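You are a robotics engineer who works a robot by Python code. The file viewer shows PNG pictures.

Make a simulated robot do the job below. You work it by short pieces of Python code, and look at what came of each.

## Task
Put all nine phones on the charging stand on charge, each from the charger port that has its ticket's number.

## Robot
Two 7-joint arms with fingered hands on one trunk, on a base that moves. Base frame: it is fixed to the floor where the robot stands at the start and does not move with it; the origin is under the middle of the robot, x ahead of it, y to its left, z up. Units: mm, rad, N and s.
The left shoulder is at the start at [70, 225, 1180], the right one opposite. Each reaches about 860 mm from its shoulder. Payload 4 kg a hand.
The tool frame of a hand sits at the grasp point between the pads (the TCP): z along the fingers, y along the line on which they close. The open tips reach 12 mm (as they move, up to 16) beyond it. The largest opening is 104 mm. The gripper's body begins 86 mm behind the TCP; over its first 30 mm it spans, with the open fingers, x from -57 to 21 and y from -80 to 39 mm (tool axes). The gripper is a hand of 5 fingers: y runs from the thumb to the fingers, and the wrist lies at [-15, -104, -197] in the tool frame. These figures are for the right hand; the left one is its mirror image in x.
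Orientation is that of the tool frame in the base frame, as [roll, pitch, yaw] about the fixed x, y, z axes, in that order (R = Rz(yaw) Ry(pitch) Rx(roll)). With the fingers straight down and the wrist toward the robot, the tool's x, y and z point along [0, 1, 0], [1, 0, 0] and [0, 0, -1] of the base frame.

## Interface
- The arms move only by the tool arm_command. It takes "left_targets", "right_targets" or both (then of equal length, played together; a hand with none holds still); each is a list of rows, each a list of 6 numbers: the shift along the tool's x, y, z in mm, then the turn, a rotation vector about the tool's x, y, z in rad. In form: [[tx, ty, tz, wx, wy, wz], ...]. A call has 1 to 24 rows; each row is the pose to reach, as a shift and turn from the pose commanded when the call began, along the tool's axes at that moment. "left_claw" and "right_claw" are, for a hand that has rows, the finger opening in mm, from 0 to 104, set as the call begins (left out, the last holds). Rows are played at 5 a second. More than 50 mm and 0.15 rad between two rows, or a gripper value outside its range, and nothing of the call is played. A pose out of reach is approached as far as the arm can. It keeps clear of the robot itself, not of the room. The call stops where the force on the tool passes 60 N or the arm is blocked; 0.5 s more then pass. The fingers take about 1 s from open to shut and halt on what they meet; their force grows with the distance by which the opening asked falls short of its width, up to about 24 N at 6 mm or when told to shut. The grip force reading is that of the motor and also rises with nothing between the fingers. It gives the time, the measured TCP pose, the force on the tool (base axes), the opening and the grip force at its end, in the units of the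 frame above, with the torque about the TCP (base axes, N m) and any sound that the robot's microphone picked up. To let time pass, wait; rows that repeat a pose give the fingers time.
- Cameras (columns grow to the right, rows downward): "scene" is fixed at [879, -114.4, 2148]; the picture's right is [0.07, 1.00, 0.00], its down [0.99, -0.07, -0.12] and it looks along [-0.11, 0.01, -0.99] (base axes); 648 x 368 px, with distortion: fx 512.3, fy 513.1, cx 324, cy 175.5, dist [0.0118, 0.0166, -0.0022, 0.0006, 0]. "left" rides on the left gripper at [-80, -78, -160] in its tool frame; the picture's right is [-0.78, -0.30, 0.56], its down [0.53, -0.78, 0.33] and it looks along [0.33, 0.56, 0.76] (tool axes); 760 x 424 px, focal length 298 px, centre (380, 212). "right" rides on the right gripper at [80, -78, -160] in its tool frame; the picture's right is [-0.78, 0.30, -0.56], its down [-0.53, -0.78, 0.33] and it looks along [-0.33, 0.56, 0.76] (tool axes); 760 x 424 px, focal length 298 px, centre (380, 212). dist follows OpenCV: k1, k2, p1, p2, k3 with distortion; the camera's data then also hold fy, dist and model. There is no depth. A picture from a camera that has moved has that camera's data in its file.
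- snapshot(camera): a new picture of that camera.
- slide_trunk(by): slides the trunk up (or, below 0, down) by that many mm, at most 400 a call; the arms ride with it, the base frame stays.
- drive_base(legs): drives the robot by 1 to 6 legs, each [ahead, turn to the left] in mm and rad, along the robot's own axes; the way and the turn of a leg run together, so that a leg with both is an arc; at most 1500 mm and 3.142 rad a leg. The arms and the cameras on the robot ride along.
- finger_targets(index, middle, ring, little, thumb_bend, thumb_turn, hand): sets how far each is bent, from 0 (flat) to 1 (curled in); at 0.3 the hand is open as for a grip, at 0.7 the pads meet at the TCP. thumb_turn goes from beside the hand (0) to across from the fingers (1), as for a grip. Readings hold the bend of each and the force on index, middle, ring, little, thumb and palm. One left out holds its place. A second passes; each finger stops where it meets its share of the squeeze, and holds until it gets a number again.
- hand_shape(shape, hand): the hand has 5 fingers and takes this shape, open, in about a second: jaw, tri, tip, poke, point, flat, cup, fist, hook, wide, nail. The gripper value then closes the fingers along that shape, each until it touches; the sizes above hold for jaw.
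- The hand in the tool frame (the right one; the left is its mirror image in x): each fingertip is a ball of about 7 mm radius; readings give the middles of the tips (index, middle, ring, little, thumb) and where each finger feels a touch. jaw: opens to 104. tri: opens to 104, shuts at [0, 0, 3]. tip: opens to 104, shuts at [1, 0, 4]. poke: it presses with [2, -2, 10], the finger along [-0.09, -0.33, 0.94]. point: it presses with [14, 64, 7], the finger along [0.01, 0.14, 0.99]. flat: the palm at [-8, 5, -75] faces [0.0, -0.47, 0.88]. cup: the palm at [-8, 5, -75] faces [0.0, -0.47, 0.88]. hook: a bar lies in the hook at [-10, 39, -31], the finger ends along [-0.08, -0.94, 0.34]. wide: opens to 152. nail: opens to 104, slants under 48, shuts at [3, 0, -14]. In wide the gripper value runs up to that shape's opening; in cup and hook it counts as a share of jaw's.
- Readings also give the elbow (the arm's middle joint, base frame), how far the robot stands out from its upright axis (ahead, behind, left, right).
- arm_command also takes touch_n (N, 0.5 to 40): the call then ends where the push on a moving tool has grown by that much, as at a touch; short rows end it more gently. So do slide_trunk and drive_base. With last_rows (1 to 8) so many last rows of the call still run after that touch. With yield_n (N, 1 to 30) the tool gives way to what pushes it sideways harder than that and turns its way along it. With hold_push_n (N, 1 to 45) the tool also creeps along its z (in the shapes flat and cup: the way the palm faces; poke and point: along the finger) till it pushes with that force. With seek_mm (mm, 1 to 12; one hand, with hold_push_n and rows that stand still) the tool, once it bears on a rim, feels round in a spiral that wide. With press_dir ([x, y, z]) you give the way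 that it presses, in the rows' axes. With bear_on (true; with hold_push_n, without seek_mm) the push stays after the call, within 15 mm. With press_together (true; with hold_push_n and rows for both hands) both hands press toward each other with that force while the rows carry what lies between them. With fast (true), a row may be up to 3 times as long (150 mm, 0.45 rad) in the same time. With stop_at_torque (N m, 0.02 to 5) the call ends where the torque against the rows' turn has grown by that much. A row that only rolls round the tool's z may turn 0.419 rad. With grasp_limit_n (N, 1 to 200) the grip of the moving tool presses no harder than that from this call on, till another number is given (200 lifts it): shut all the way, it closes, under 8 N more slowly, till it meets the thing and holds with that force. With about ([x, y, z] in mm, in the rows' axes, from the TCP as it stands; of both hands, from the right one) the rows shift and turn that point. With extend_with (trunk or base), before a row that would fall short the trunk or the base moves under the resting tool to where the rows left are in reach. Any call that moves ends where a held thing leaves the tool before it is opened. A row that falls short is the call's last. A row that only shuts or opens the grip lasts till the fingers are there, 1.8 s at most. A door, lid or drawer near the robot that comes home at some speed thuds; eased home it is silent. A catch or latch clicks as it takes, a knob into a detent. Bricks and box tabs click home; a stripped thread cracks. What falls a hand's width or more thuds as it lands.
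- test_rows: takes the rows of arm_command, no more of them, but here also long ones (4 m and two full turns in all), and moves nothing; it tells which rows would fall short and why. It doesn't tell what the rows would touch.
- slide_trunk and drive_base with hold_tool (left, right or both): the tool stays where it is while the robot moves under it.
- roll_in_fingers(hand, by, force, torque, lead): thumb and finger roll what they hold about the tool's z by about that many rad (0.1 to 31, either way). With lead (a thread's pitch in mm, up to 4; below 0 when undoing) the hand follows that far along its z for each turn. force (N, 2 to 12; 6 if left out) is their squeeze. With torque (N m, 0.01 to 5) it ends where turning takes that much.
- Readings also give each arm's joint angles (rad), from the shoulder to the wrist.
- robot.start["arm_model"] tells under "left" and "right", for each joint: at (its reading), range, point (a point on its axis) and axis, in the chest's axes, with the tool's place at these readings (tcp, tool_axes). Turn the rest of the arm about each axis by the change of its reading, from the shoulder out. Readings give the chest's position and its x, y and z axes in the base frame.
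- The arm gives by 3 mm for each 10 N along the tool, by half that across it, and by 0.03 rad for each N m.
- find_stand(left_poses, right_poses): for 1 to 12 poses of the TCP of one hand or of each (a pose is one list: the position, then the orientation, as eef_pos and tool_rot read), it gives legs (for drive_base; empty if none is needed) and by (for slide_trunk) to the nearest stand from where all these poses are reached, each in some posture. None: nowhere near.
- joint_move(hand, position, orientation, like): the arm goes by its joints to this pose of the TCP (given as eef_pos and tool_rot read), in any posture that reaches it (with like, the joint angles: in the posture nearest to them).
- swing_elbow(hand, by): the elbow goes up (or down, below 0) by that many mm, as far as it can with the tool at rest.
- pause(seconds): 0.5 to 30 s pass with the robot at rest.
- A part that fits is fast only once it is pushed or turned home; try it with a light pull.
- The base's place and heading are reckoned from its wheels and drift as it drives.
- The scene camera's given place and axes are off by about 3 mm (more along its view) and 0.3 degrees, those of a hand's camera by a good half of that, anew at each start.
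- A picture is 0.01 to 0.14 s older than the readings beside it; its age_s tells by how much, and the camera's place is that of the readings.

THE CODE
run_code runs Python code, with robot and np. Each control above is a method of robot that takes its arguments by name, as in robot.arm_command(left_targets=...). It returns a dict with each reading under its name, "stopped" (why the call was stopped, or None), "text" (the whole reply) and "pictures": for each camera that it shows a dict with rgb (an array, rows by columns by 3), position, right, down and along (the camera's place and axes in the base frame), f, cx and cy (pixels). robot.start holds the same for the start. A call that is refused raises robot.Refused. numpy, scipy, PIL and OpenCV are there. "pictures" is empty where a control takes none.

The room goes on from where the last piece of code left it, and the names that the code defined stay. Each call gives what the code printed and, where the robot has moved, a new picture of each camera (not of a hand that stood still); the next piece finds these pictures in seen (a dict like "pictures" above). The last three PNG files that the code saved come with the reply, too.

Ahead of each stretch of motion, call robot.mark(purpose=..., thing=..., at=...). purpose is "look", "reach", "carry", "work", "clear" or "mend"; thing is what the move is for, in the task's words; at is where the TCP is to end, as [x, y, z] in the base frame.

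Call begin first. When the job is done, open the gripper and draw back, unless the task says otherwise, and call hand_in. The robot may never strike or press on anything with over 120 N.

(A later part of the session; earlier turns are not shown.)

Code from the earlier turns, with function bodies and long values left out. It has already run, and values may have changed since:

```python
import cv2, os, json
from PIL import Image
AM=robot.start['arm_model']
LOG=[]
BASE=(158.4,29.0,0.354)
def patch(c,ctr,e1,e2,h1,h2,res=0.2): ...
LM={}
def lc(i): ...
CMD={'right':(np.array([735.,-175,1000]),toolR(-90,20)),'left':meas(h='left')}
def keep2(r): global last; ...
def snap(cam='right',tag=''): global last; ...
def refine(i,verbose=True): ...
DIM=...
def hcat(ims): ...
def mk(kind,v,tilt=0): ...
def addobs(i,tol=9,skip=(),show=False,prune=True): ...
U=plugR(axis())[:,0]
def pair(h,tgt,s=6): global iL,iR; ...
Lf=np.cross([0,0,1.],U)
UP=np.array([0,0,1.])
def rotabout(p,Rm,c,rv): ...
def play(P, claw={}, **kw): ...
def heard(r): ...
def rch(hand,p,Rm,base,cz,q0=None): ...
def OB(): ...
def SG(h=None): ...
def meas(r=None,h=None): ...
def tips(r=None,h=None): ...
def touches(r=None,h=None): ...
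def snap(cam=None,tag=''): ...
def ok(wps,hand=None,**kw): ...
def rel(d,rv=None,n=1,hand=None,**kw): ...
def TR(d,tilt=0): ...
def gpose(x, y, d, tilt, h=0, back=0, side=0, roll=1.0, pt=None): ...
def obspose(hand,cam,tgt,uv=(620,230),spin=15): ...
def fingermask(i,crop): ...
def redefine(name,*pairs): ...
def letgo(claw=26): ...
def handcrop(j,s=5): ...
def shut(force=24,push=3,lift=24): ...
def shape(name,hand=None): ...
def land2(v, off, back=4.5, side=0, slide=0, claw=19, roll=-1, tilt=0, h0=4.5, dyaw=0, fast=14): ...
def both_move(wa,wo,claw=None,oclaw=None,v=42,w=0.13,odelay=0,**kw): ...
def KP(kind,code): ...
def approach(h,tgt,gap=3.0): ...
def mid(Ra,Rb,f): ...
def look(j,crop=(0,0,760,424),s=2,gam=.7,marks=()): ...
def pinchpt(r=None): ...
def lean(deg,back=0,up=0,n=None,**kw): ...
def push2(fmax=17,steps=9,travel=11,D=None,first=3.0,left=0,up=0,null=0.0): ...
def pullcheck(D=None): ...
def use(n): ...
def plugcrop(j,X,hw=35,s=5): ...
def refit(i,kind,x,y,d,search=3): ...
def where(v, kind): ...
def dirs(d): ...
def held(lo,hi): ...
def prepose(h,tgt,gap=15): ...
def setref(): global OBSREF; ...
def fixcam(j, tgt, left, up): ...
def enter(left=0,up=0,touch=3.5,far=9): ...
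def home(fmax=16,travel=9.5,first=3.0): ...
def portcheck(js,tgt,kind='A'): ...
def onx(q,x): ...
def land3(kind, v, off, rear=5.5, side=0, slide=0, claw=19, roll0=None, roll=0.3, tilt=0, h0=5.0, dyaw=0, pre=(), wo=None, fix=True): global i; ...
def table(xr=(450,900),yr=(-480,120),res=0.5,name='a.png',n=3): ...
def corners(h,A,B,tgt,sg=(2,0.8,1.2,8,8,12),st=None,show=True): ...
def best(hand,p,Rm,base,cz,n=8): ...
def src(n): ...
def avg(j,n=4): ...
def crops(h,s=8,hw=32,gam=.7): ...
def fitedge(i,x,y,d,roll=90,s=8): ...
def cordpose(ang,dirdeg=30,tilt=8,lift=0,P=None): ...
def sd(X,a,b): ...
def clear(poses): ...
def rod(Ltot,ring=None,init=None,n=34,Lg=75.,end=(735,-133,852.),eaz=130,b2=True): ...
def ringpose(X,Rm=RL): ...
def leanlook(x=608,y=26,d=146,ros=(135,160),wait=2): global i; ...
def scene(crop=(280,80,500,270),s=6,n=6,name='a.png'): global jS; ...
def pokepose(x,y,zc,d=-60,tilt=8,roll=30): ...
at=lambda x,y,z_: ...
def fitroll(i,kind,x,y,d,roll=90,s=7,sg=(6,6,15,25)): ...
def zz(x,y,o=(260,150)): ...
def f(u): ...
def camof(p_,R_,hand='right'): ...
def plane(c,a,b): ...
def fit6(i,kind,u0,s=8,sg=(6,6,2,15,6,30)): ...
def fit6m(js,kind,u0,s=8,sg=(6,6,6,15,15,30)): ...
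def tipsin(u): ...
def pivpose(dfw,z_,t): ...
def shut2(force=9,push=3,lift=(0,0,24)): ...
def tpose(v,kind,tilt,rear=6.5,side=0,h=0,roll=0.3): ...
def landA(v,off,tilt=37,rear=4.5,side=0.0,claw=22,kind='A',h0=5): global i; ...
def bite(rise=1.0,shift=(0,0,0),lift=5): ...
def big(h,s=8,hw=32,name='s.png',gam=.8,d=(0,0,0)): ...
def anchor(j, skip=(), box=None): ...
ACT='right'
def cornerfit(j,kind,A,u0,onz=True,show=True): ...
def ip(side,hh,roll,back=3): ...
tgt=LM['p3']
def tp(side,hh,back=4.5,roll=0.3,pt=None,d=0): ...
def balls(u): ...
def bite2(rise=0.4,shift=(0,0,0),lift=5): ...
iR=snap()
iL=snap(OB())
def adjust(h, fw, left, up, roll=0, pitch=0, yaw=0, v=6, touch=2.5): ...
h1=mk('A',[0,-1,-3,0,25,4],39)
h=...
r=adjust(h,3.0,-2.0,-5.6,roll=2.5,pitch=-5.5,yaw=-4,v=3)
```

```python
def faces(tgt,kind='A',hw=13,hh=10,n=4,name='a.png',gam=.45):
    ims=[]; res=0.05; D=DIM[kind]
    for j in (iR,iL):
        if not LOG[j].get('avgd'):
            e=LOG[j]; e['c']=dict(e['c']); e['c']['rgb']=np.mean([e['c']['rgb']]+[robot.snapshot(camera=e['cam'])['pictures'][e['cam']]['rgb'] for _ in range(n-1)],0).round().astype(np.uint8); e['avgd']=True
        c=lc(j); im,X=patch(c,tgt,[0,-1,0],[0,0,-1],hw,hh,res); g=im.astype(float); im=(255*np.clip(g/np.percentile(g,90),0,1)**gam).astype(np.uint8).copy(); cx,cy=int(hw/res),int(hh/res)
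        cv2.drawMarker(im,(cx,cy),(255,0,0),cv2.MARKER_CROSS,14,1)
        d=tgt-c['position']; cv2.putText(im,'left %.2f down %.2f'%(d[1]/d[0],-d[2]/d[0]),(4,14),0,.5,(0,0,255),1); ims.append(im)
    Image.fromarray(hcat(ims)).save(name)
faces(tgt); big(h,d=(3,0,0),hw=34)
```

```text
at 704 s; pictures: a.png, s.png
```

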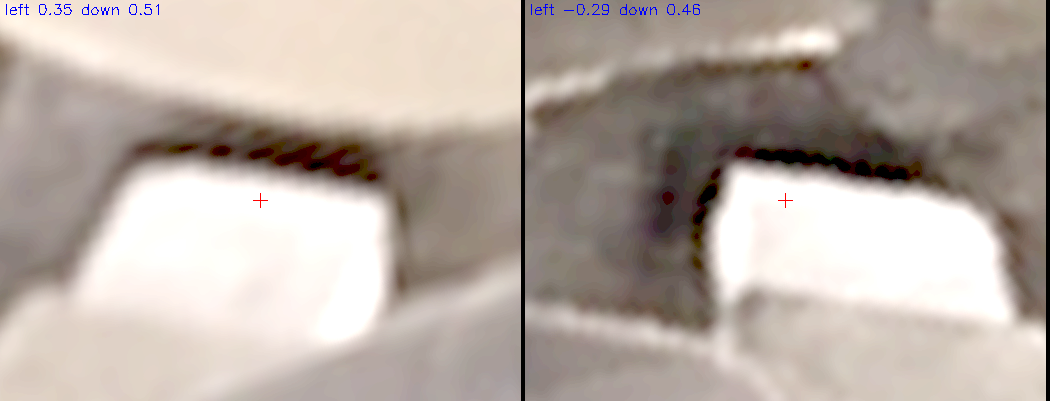

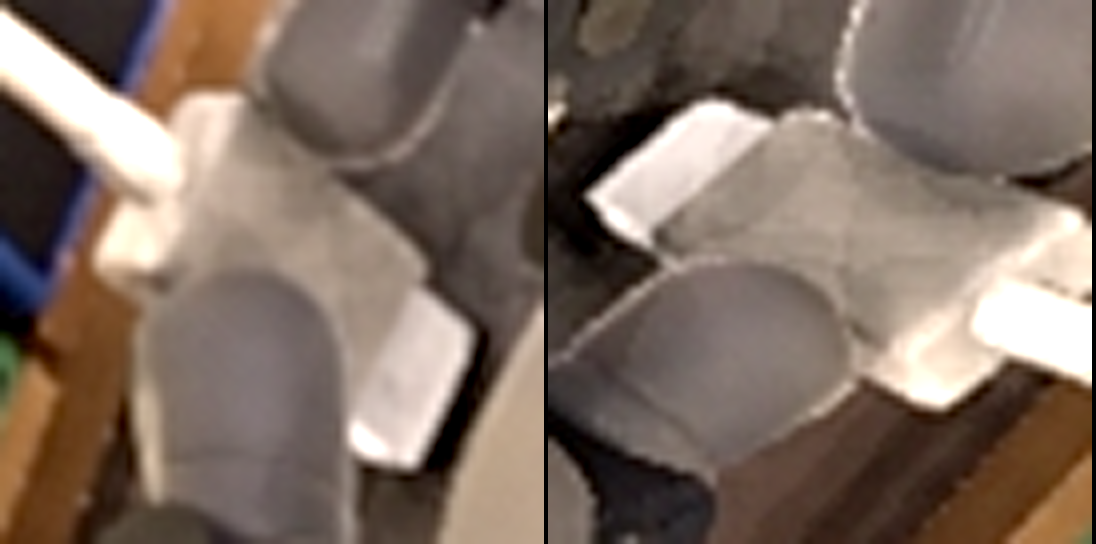

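```python
h=corners(h,{'FL':(428,270),'RL':(243,97,1.5),'RR':(165,275,2),'RRb':(95,262),'TL':(474,335),'TR':(417,467),'RLb':(180,100,1.5)},{'FR':(805,112),'FL':(655,240),'TR':(712,100),'TL':(587,195),'RL':(888,355),'RLb':(938,408),'RR':(1068,208,1.5)},tgt,sg=(2,.8,1.5,10,15,15))
tips(); print(np.round(last['right_fingertips'],1))
```

```text
corners [-0.77 -0.99 -2.82 -4.15 27.25 11.33] tool shift [ 0.99 -2.33 -1.07] tip [-20.51  -2.29   1.26] res 1.1
tip vs socket (in,left,up) [-0.  -3.2 -1.6] roll,pitch-up,yaw [ 7.8 19.5 -6.5]
tips [  2.8  11.2 -13.7] [  3.8 -15.4 -14.2]
[[  2.8  11.2 -13.7]
 [ -7.6  -1.8 -59.7]
 [-25.1  -4.3 -64.7]
 [-36.6  -5.1 -70.9]
 [  3.8 -15.4 -14.2]]
at 704 s; pictures: o.png
```

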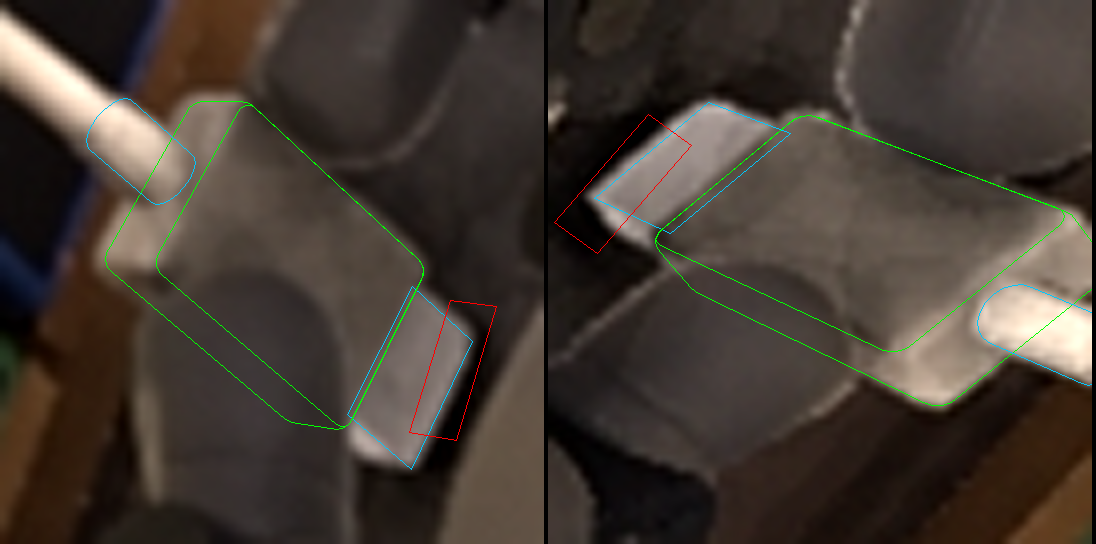

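```python
r=adjust(h,2.0,2.0,-0.1,roll=-6.5,pitch=0,yaw=4,v=2); touches(); pair(h,tgt); faces(tgt,name='a.png')
```

```text
r t 705.3  pos [914.3, 96.2, 984.7] F [0.2, -0.1, 0.5] w 8.4 ff 18.8 19.4
tips [  4.4   9.7 -14.2] [  3.4 -15.6 -13.9]
touch [(0, [1.1, 6.3, -7.9], [909, 103, 990]), (4, [-0.3, -8.9, -6.1], [911, 88, 991])]
tool [915.52  97.85 983.79] cmd [917.96  94.94 985.13]
tip vs socket (in,left,up) [-0.5  1.  -1. ] roll,pitch-up,yaw [ 1.2 19.6 -0.4]
at 705 s; pictures: scene, right, s.png, a.png
```

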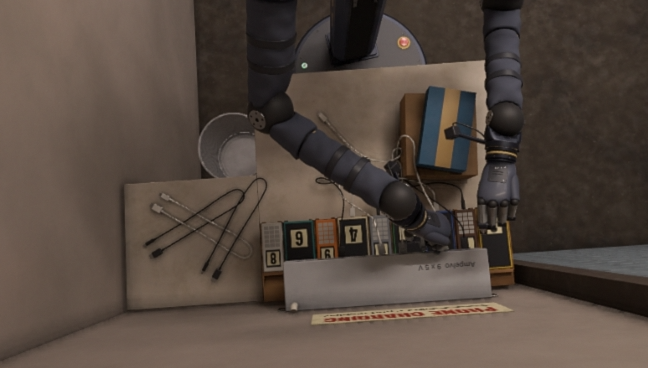

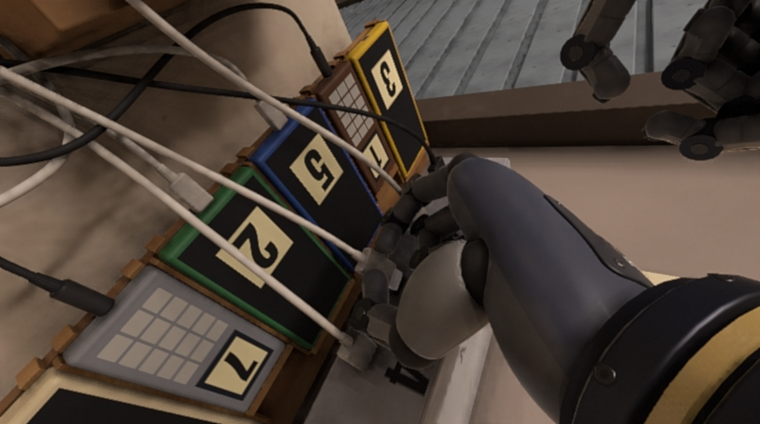

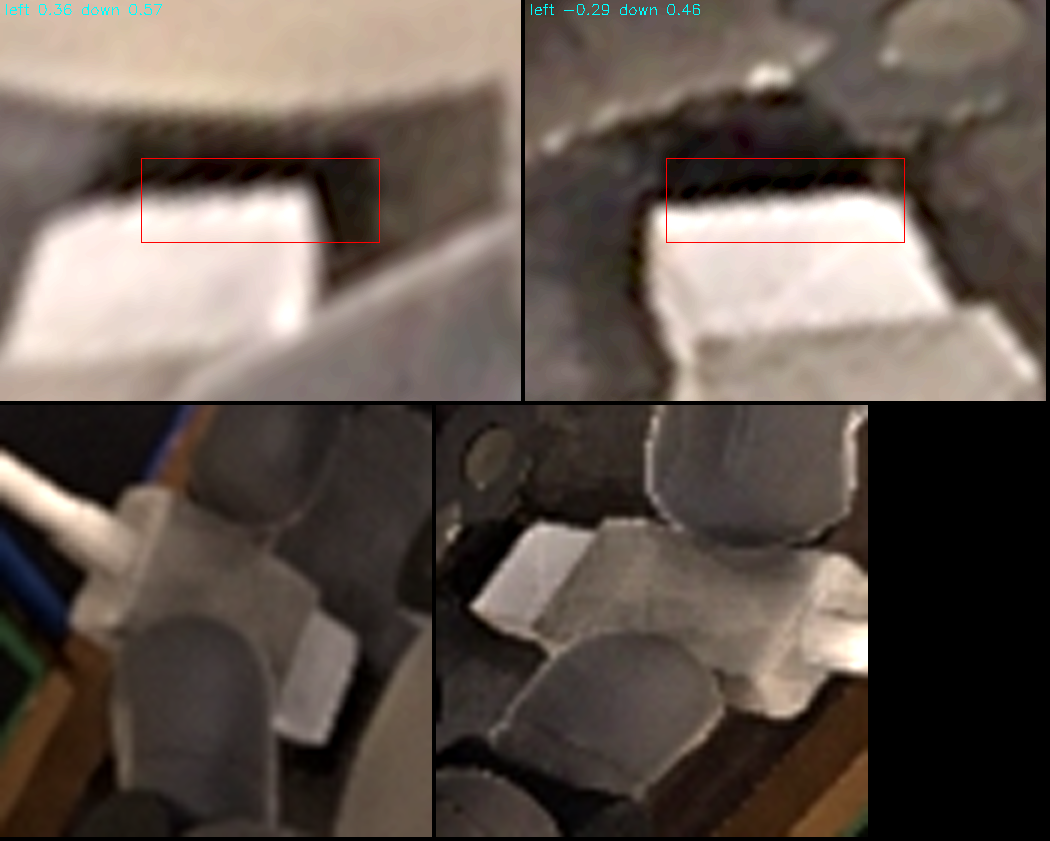

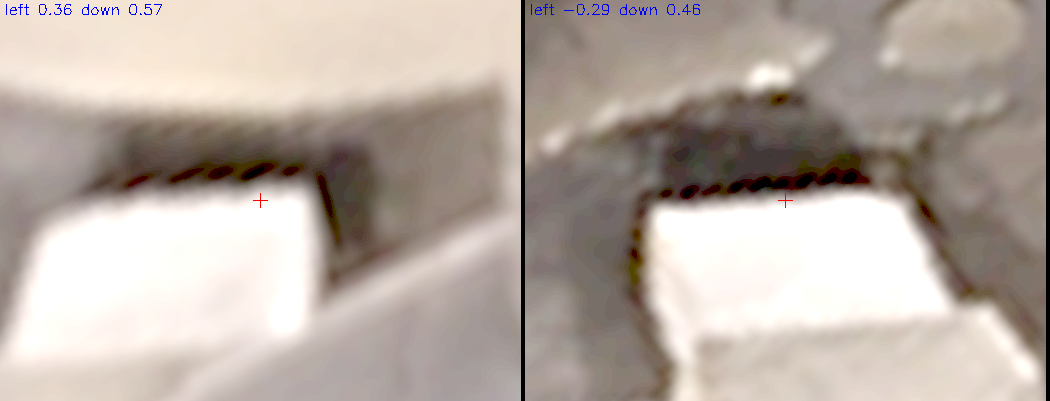

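```python
p0,R0=CMD[ACT]; d=-1.5*Lf+0.8*UP
r=play({ACT:[(p0+d+0.3*U,R0),(p0+d+1.5*U,R0),(p0+d+2.8*U,R0),(p0+d+4.0*U,R0)]}); tips(); touches(); pair(h,tgt); faces(tgt,name='a.png')
```

```text
r t 706.8  pos [918.8, 94.3, 984.8] F [-1.4, -0.7, -1.3] w 8.0 ff 18.6 20.9
tips [  4.4   9.7 -14.2] [  3.4 -15.6 -13.9]
touch [(0, [1.0, 5.9, -8.1], [914, 101, 990]), (4, [-0.2, -10.2, -5.7], [916, 85, 991])]
tool [919.48  96.47 984.03] cmd [921.95  93.42 985.93]
tip vs socket (in,left,up) [ 3.5 -0.3 -0.7] roll,pitch-up,yaw [ 1.1 19.6 -0.4]
at 707 s; pictures: scene, right, s.png, a.png
```

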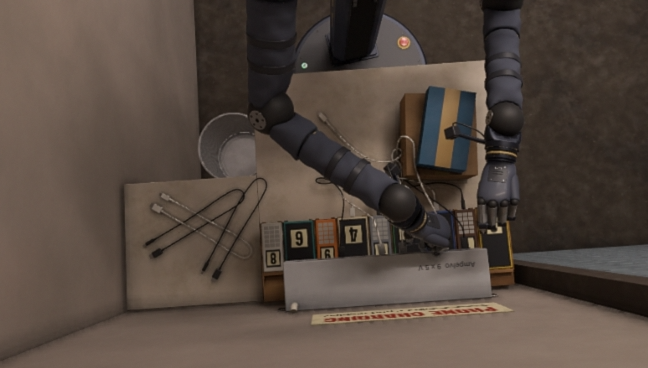

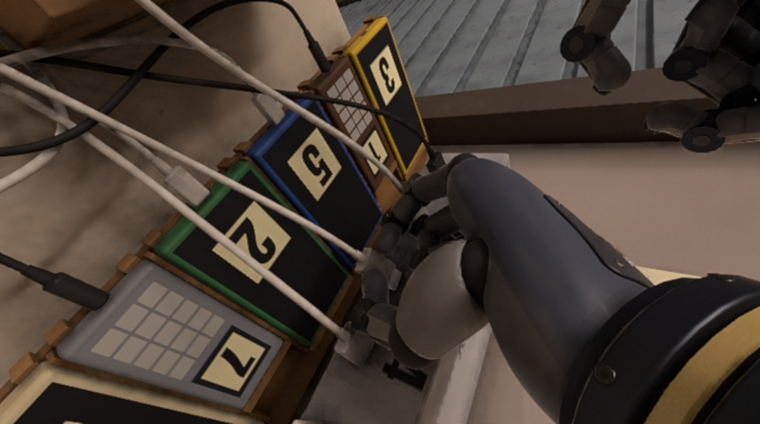

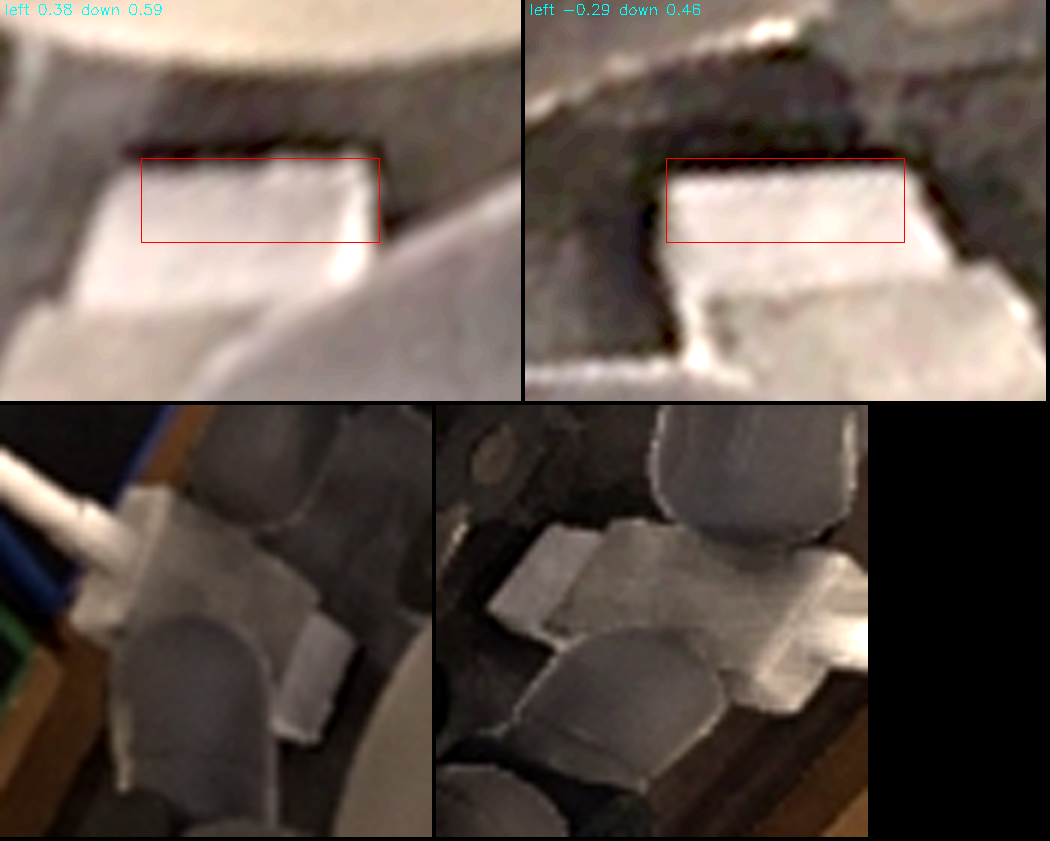

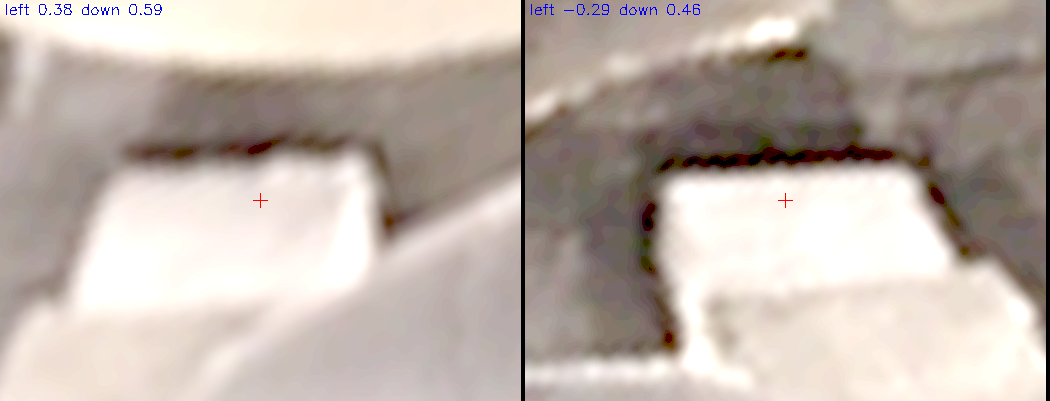

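```python
p0,R0=CMD[ACT]
r=play({ACT:[(p0+a*U+b*UP+c*Lf,R0) for a,b,c in((1.3,0,.1),(2.2,.8,.2),(2.7,2.1,.3),(3.1,3.5,.3))]}); tips(); touches(); pair(h,tgt)
```

```text
r t 708.0  pos [920.4, 95.4, 987.9] F [-4.7, -1.5, -2.2] w 8.0 ff 19.5 22.4
tips [  4.4   9.7 -14.2] [  4.4 -14.5 -13.8]
touch [(0, [2.8, 5.5, -8.2], [914, 102, 993]), (4, [2.5, -9.3, -5.7], [915, 87, 993])]
tool [920.71  96.9  987.15] cmd [925.05  93.7  989.43]
tip vs socket (in,left,up) [4.7 0.2 2.4] roll,pitch-up,yaw [ 1.  19.7 -0.3]
at 708 s; pictures: scene, right, s.png
```

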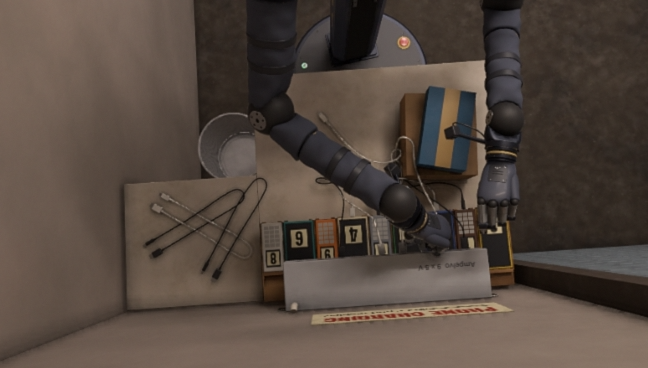

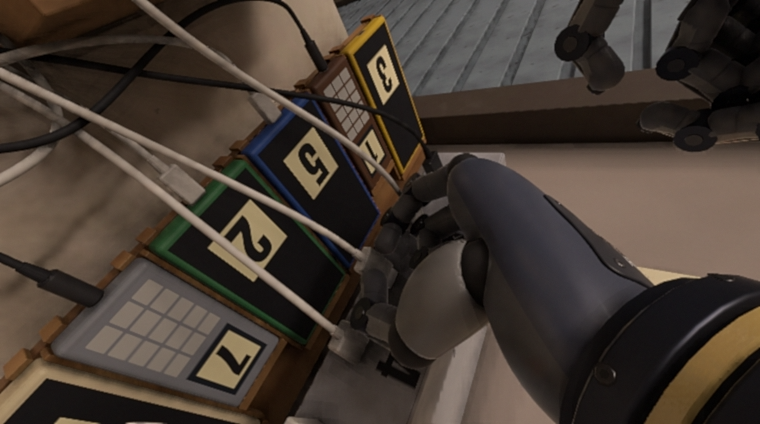

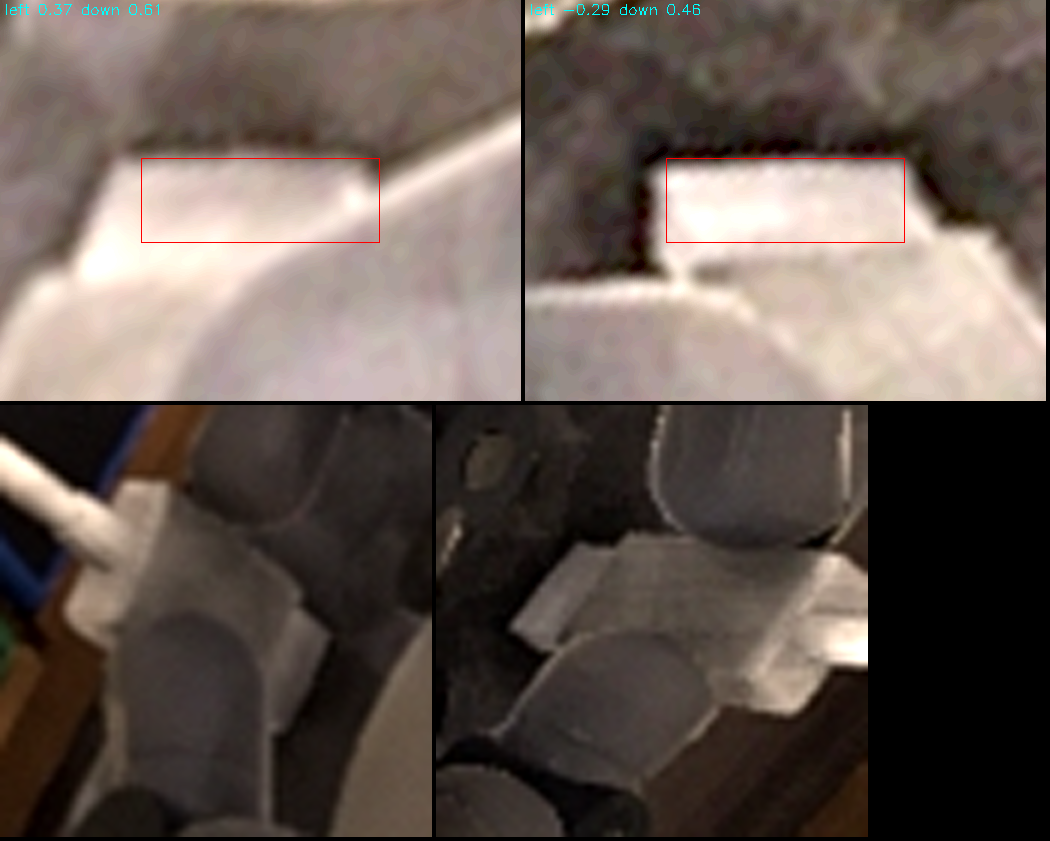

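```python
def lever(deg,up,fw,left=0,n=4,cpt=(2.5,-2,-7)):
    p0,R0=CMD[ACT]; c=p0+R0@(np.array(cpt)*[SG(),1,1]); P=[]
    for k in range(1,n+1):
        f=k/n; p,Rm=rotabout(p0,R0,c,-np.radians(deg*f)*Lf); P.append((p+(fw*U+left*Lf)*f+UP*up*min(1,f*1.4),Rm))
    r=play({ACT:P}); tips(); touches(); print('tilt',round(np.degrees(np.arcsin(-SG()*meas()[1][2,0])),1)); return r
r=lever(9,2.8,1.5,left=-0.2); pair(h,tgt)
Image.fromarray(hcat([portcheck([iL],LM[n],'A') for n in ('p3','p4')]+[portcheck([iR],tgt,'A')])).save('a.png')
```

```text
r t 709.3  pos [921.7, 95.5, 990.8] F [-6.2, -1.5, -2.1] w 8.2 ff 20.3 25.0
tips [  4.4   9.7 -14.2] [  4.4 -14.5 -13.8]
touch [(0, [3.6, 4.6, -8.3], [914, 101, 994]), (4, [5.3, -10.9, -7.5], [913, 85, 995])]
tilt 39.6
tool [922.19  96.9  991.35] cmd [927.25  93.49 993.19]
tip vs socket (in,left,up) [4.4 0.3 9.4] roll,pitch-up,yaw [ 1.  28.8 -0.1]
at 709 s; pictures: scene, right, s.png, a.png
```

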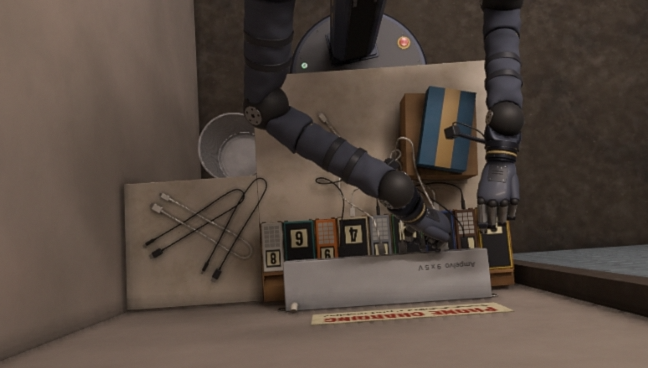

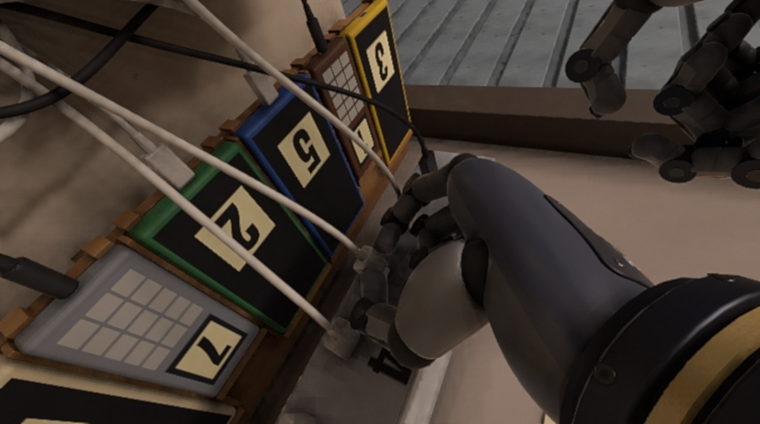

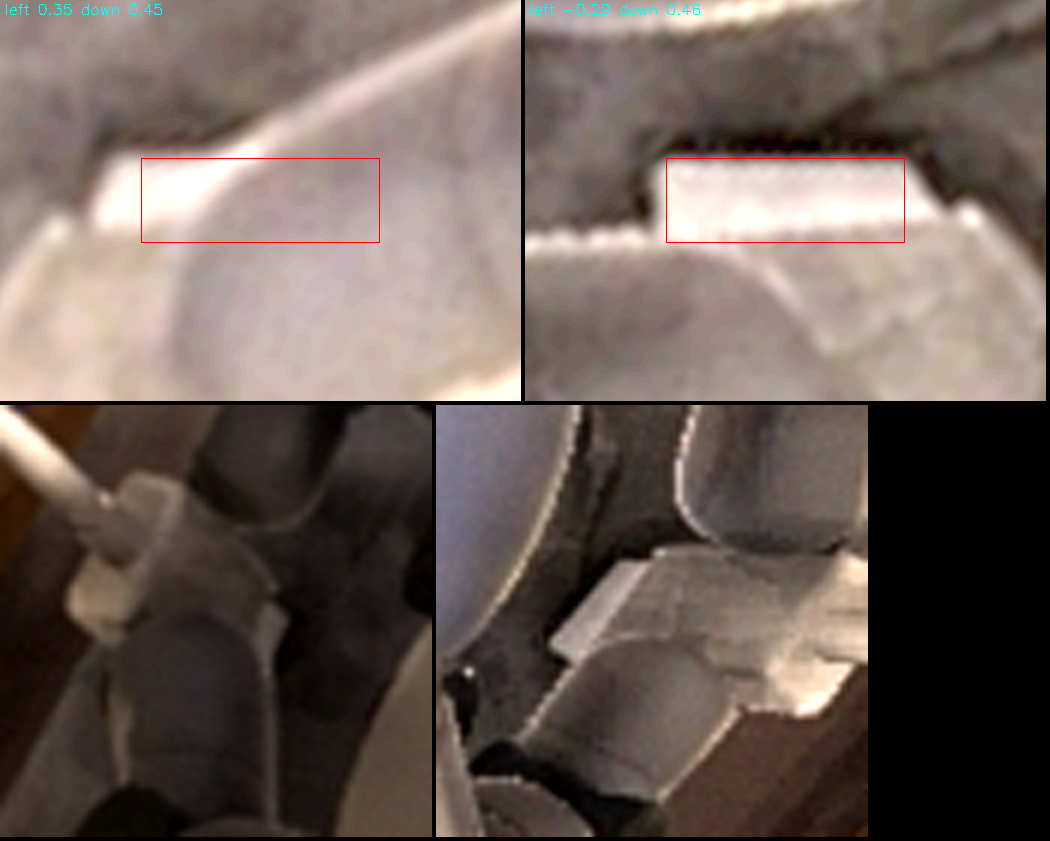

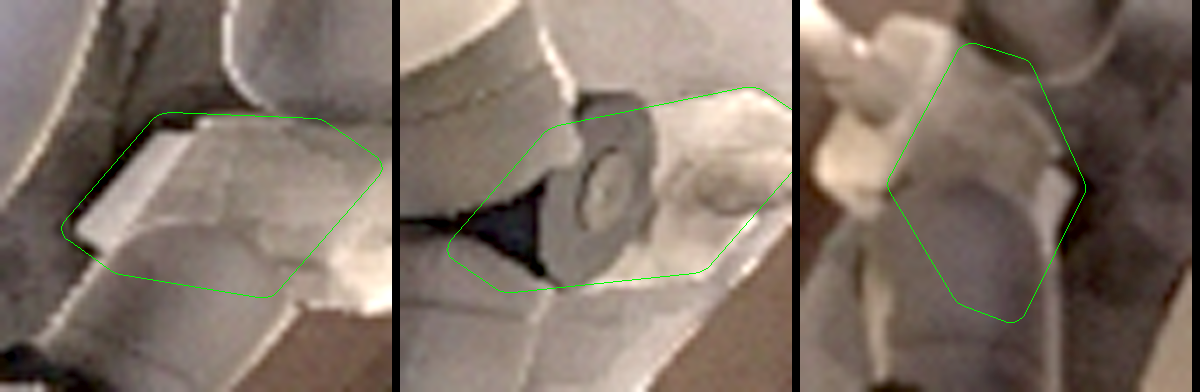

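```python
r=lever(2,2.0,2.2,left=-0.4,n=3); print(heard(r)); pair(h,tgt); big(h,d=(0,0,-4),hw=34)
```

```text
r t 710.4  pos [923.6, 95.9, 994.5] F [-7.0, -0.4, -0.4] w 8.3 ff 21.3 24.3
tips [  4.4   9.7 -14.2] [  4.4 -14.5 -13.8]
touch [(0, [5.5, 4.9, -8.4], [914, 101, 996]), (4, [5.4, -11.3, -7.1], [915, 85, 998])]
tilt 41.4
[]
tool [924.35  96.93 994.34] cmd [929.59  93.08 995.41]
tip vs socket (in,left,up) [ 6.2  0.3 12.9] roll,pitch-up,yaw [ 1.2 30.6 -0.1]
at 710 s; pictures: scene, right, s.png
```

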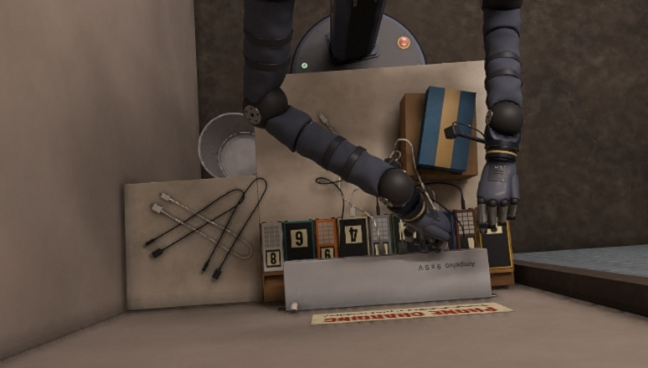

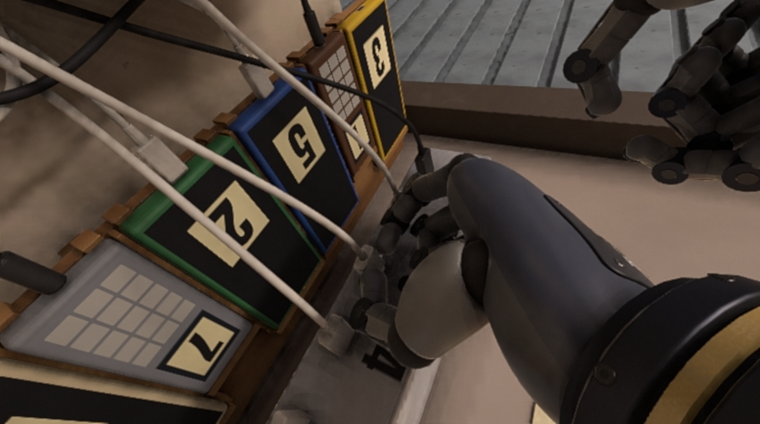

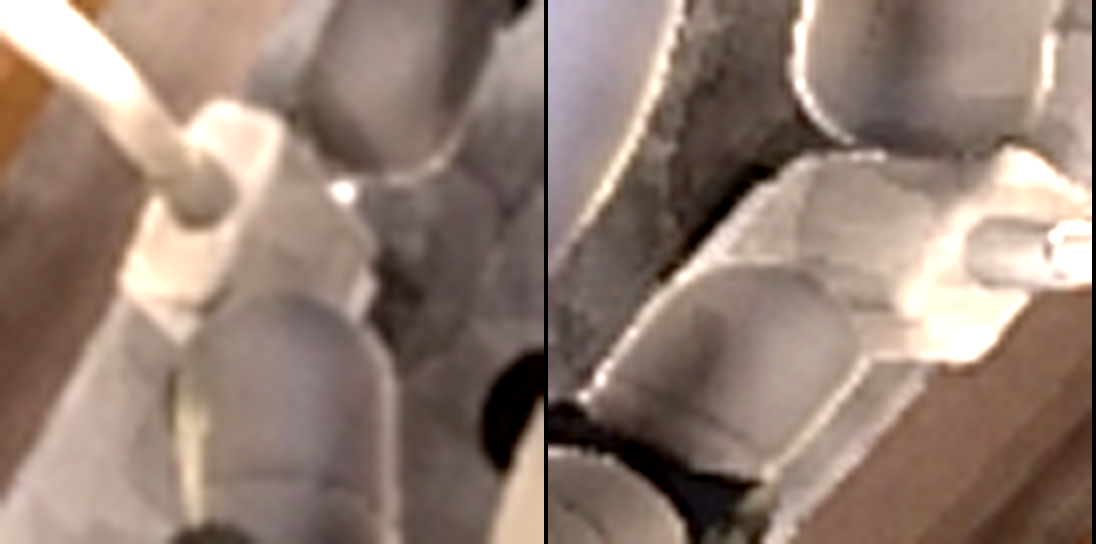

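```python
got=push2(fmax=14,steps=4,first=3.2,left=0,up=0.2,travel=7); pair(h,tgt)
Image.fromarray(hcat([portcheck([iL],LM[n],'A') for n in ('p3','p2')]+[portcheck([iR],tgt,'A')])).save('s.png')
```

```text
r t 711.0  pos [925.4, 96.4, 994.5] F [-8.7, -1.9, -0.9] w 8.5 ff 23.0 26.6
r t 711.5  pos [926.1, 96.7, 994.7] F [-11.8, -0.3, 1.1] w 8.5 ff 23.1 27.2
r t 712.0  pos [929.4, 94.7, 995.0] F [-12.5, -2.7, 0.5] w 8.6 ff 22.9 26.5
['heard: snap'] in 5.8
travel 5.8
tips [  4.4   9.7 -14.2] [  4.6 -15.6 -14.4]
touch [(0, [6.9, 5.2, -7.9], [919, 100, 995]), (4, [5.8, -11.0, -6.6], [920, 84, 998])]
tool [929.08  97.43 995.22] cmd [936.59  93.04 995.61]
tip vs socket (in,left,up) [10.9  0.8 13.7] roll,pitch-up,yaw [ 1.2 30.4 -0.2]
at 712 s; pictures: scene, right, t.png, s.png
```

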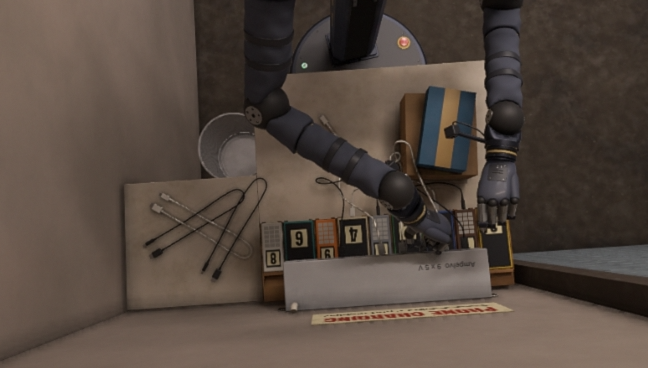

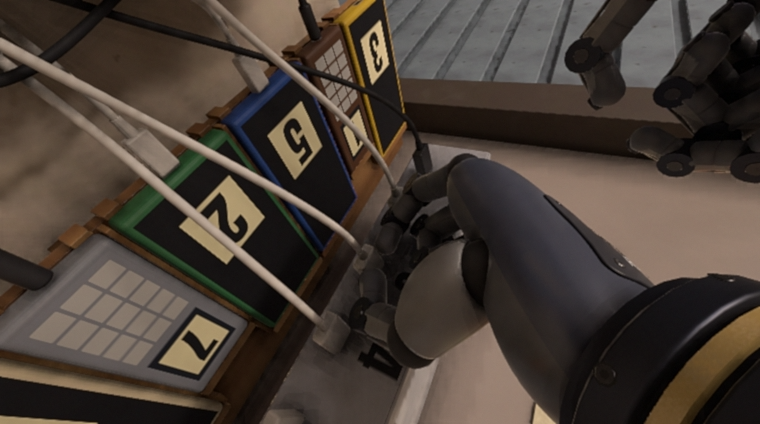

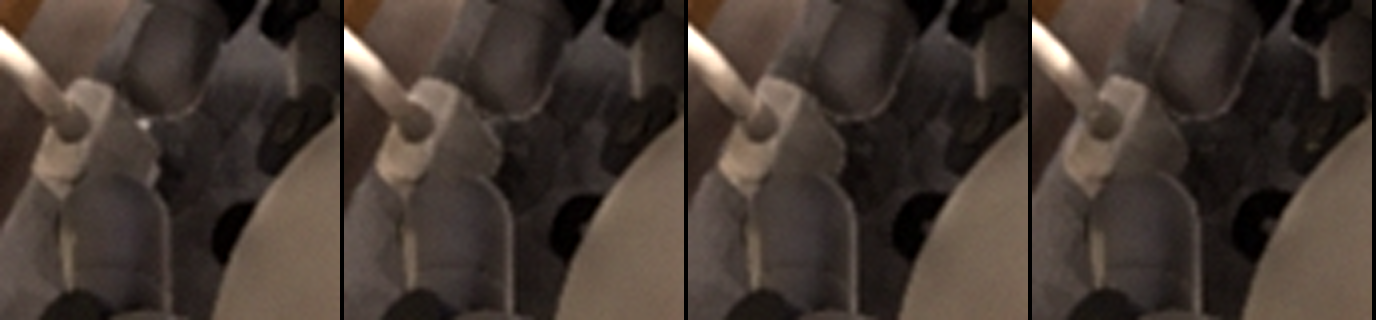

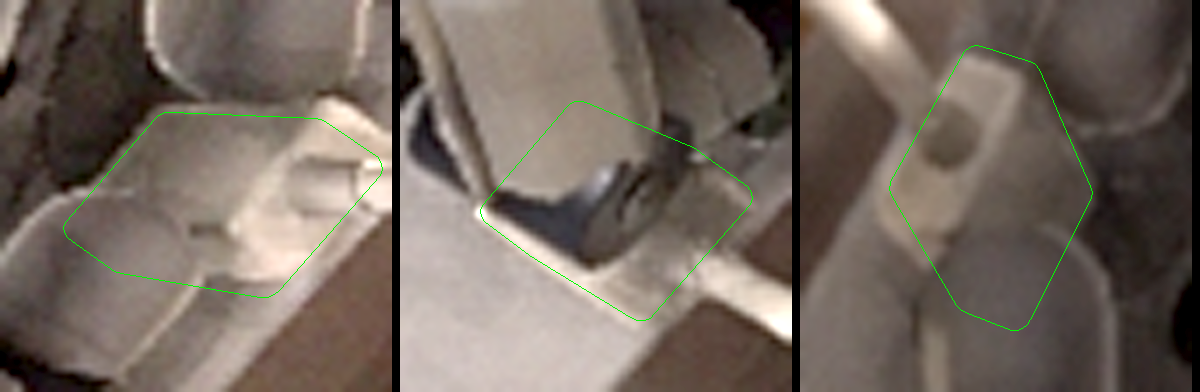

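```python
r=pullcheck(); r=letgo(16); use('p3'); print(heard(r)); touches()
iR=snap(); iL=snap(OB()); addobs(iR); refine(iR,False); anchor(iL)
Image.fromarray(hcat([portcheck([iL],tgt,'A'),portcheck([iR],tgt,'A')])).save('s.png')
table((450,800),(-200,150),0.5,'b.png')
```

```text
r t 713.0  pos [927.3, 96.5, 995.6] F [1.5, 0.7, 0.4] w 7.5 ff 20.3 17.6
pull 1.5 []
r t 713.9  pos [925.6, 95.2, 994.0] F [0.9, -0.1, 0.2] w 13.8 ff 0.7 0.0
[]
touch [(0, [5.6, 39.5, -16.5], [911, 136, 996])]
at 714 s; pictures: scene, right, s.png, b.png
```

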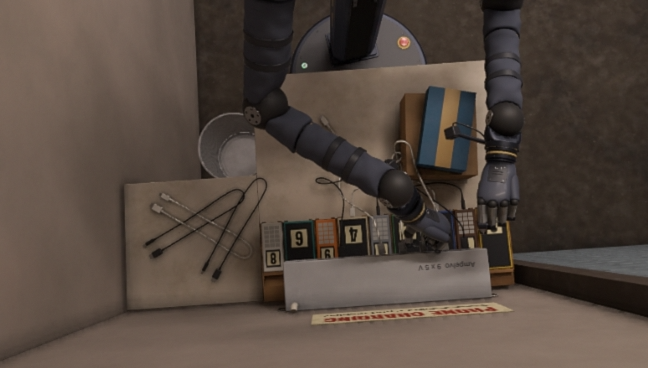

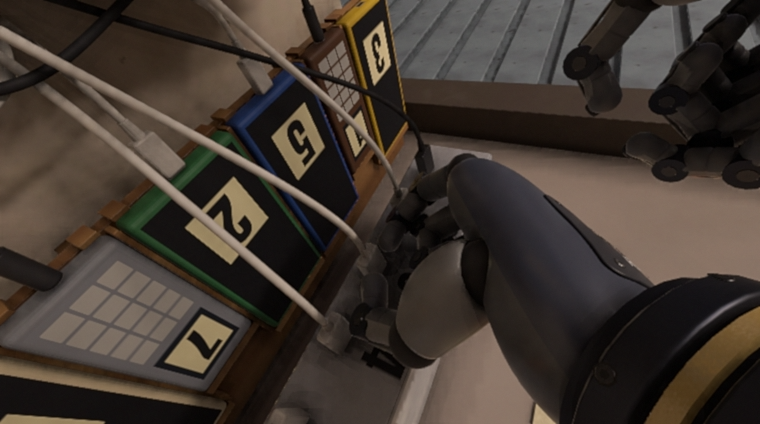

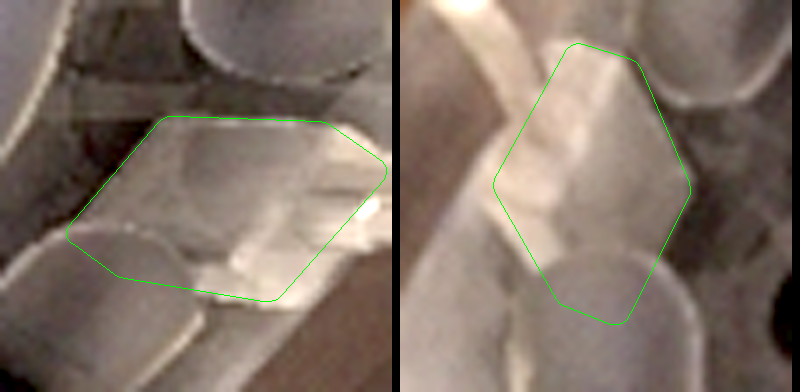

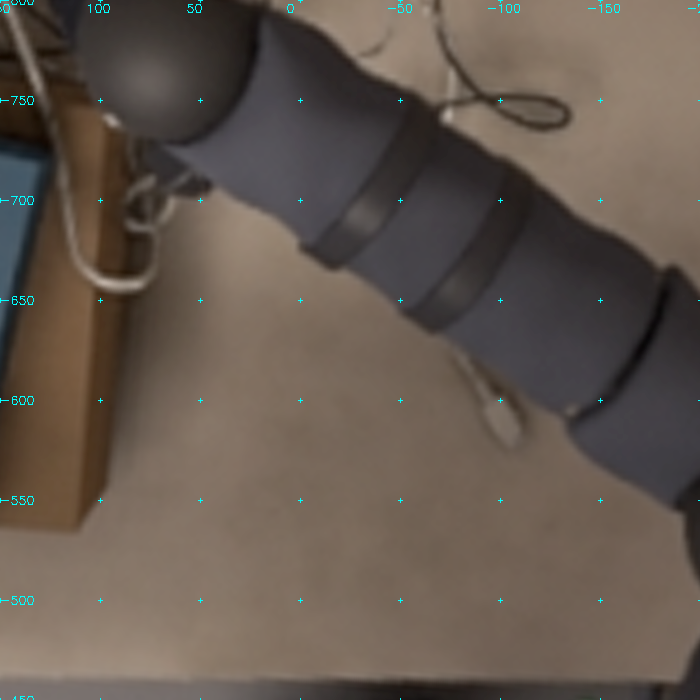

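```python
print(np.array(AM['right']['range']).round(2).tolist(), last['chest position'], last['right_joint angles'])
for cz in (1300,1330,1368):
    for d in (-150,-140):
        p_,R_=gpose(588,-101,d,0,back=5); print(cz,d,rch('right',p_,R_,BASE,cz),best('right',p_,R_,BASE,cz,n=4))
    p_,R_=gpose(825,283,0,0); p_[2]=897; print('s3',cz,rch('right',p_,R_,BASE,cz))
    po,Ro=obspose('left',(660,283+68,1090),LM['s3']+[-14,0,0]); print('obs',po,rch('left',po,Ro,BASE,cz))
print(LM['s3'],LM['s1'])
```

```text
[[-1.15, 2.97], [-0.4, 2.57], [-2.57, 2.57], [0.03, 2.51], [-2.86, 2.86], [-2.01, 2.01], [-3.0, 3.0]] [290.0, 49.2, 1368.2] [0.67, 0.335, -0.864, 1.52, 0.506, -0.941, -0.855]
1300 -150 e9 j4=2.2 m0.03(j6) ely-305 [(np.float64(0.17), [-0.4, 0.1, -0.5, 2.2, -0.8, -1.8, 1.6], [284, -208, 991])]
1300 -140 e0 j4=2.2 m0.09(j6) ely-288 [(np.float64(0.27), [-0.5, 0.0, -0.4, 2.2, -0.9, -1.6, 1.3], [239, -179, 1008])]
s3 1300 e0 j4=0.8 m0.34(j2) ely-76
obs [ 842.87  385.35 1031.15] e0 j4=1.9 m0.61(j4) ely595
1330 -150 e0 j4=2.1 m0.03(j6) ely-296 [(np.float64(0.31), [-0.5, -0.1, -0.4, 2.1, -0.9, -1.6, 1.4], [241, -146, 1036])]
1330 -140 e0 j4=2.1 m0.10(j6) ely-311 [(np.float64(0.13), [-0.2, 0.5, -0.8, 2.1, -0.5, -1.9, 1.8], [362, -301, 1033])]
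s3 1330 e0 j4=0.7 m0.31(j2) ely-66
obs [ 842.87  385.35 1031.15] e0 j4=1.8 m0.67(j4) ely589
1368 -150 e0 j4=2.0 m0.09(j6) ely-297 [(np.float64(0.28), [-0.4, 0.2, -0.6, 2.0, 2.5, 1.7, -1.4], [303, -234, 1058])]
1368 -140 e0 j4=2.0 m0.20(j6) ely-308 [(np.float64(0.2), [-0.2, 0.5, -0.9, 2.0, -0.4, -1.8, 2.0], [381, -309, 1073])]
s3 1368 e0 j4=0.5 m0.21(j2) ely-40
obs [ 842.87  385.35 1031.15] e0 j4=1.8 m0.75(j4) ely579
[845.48 283.88 906.65] [844.93 217.5  906.72]
at 714 s; pictures: none, as the robot has not moved
```

```python
THING='cable for phone 3: phone plug'; tgt=LM['s3']; DEST=[826,284,897]
p0,R0=CMD[ACT]; v=np.array([588,-101,-148.]); pg,Rg=gpose(*v,0,back=5,roll=.3)
wa=[(p0+[-3,-1,16],R0),(p0+[-25,-6,58],R0),(np.array([770,-15,1055.]),TR(-55,22)),(np.array([630,-92,965.]),TR(-128,4)),(pg+[0,0,60],Rg),(pg+[0,0,32],Rg)]
po,Ro=obspose('left',(660,283+68,1090),LM['s3']+[-14,0,0]); pl,Rl=CMD['left']
wo=[(np.array([870,310,1085.]),mid(Rl,Ro,.55)),(po,Ro)]
if ok(wa+[(pg,Rg)]) and ok(wo,'left'):
    robot.mark(purpose='reach',thing=THING,at=pg.round(0).tolist())
    r=both_move(wa,wo,claw=None,odelay=3); print(r['right_joint angles'])
    i=snap(); addobs(i); refine(i,False); avg(i,3)
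    v,off,im=refit(i,'C',*v,search=6); Image.fromarray(hcat([im,look(i,(310,200,430,320),4)])).save('s.png')
    scene((350,120,450,230),9,n=8,name='a.png')
```

```text
r t 719.3  pos [585.2, -98.3, 872.7] F [0.0, 0.1, 0.6] w 16.3 ff 0.0 0.0
l t 719.3  pos [841.3, 383.8, 1033.1] F [0.5, 0.0, 0.6] w 16.5 ff 0.0 0.0
[-0.468, 0.073, -0.48, 2.101, -0.805, -1.662, 1.56]
diff 2.98
plug [ 592.95  -99.21 -147.61] off [-0.97  4.   -2.55]
at 719 s; pictures: scene, right, left, s.png, a.png
```

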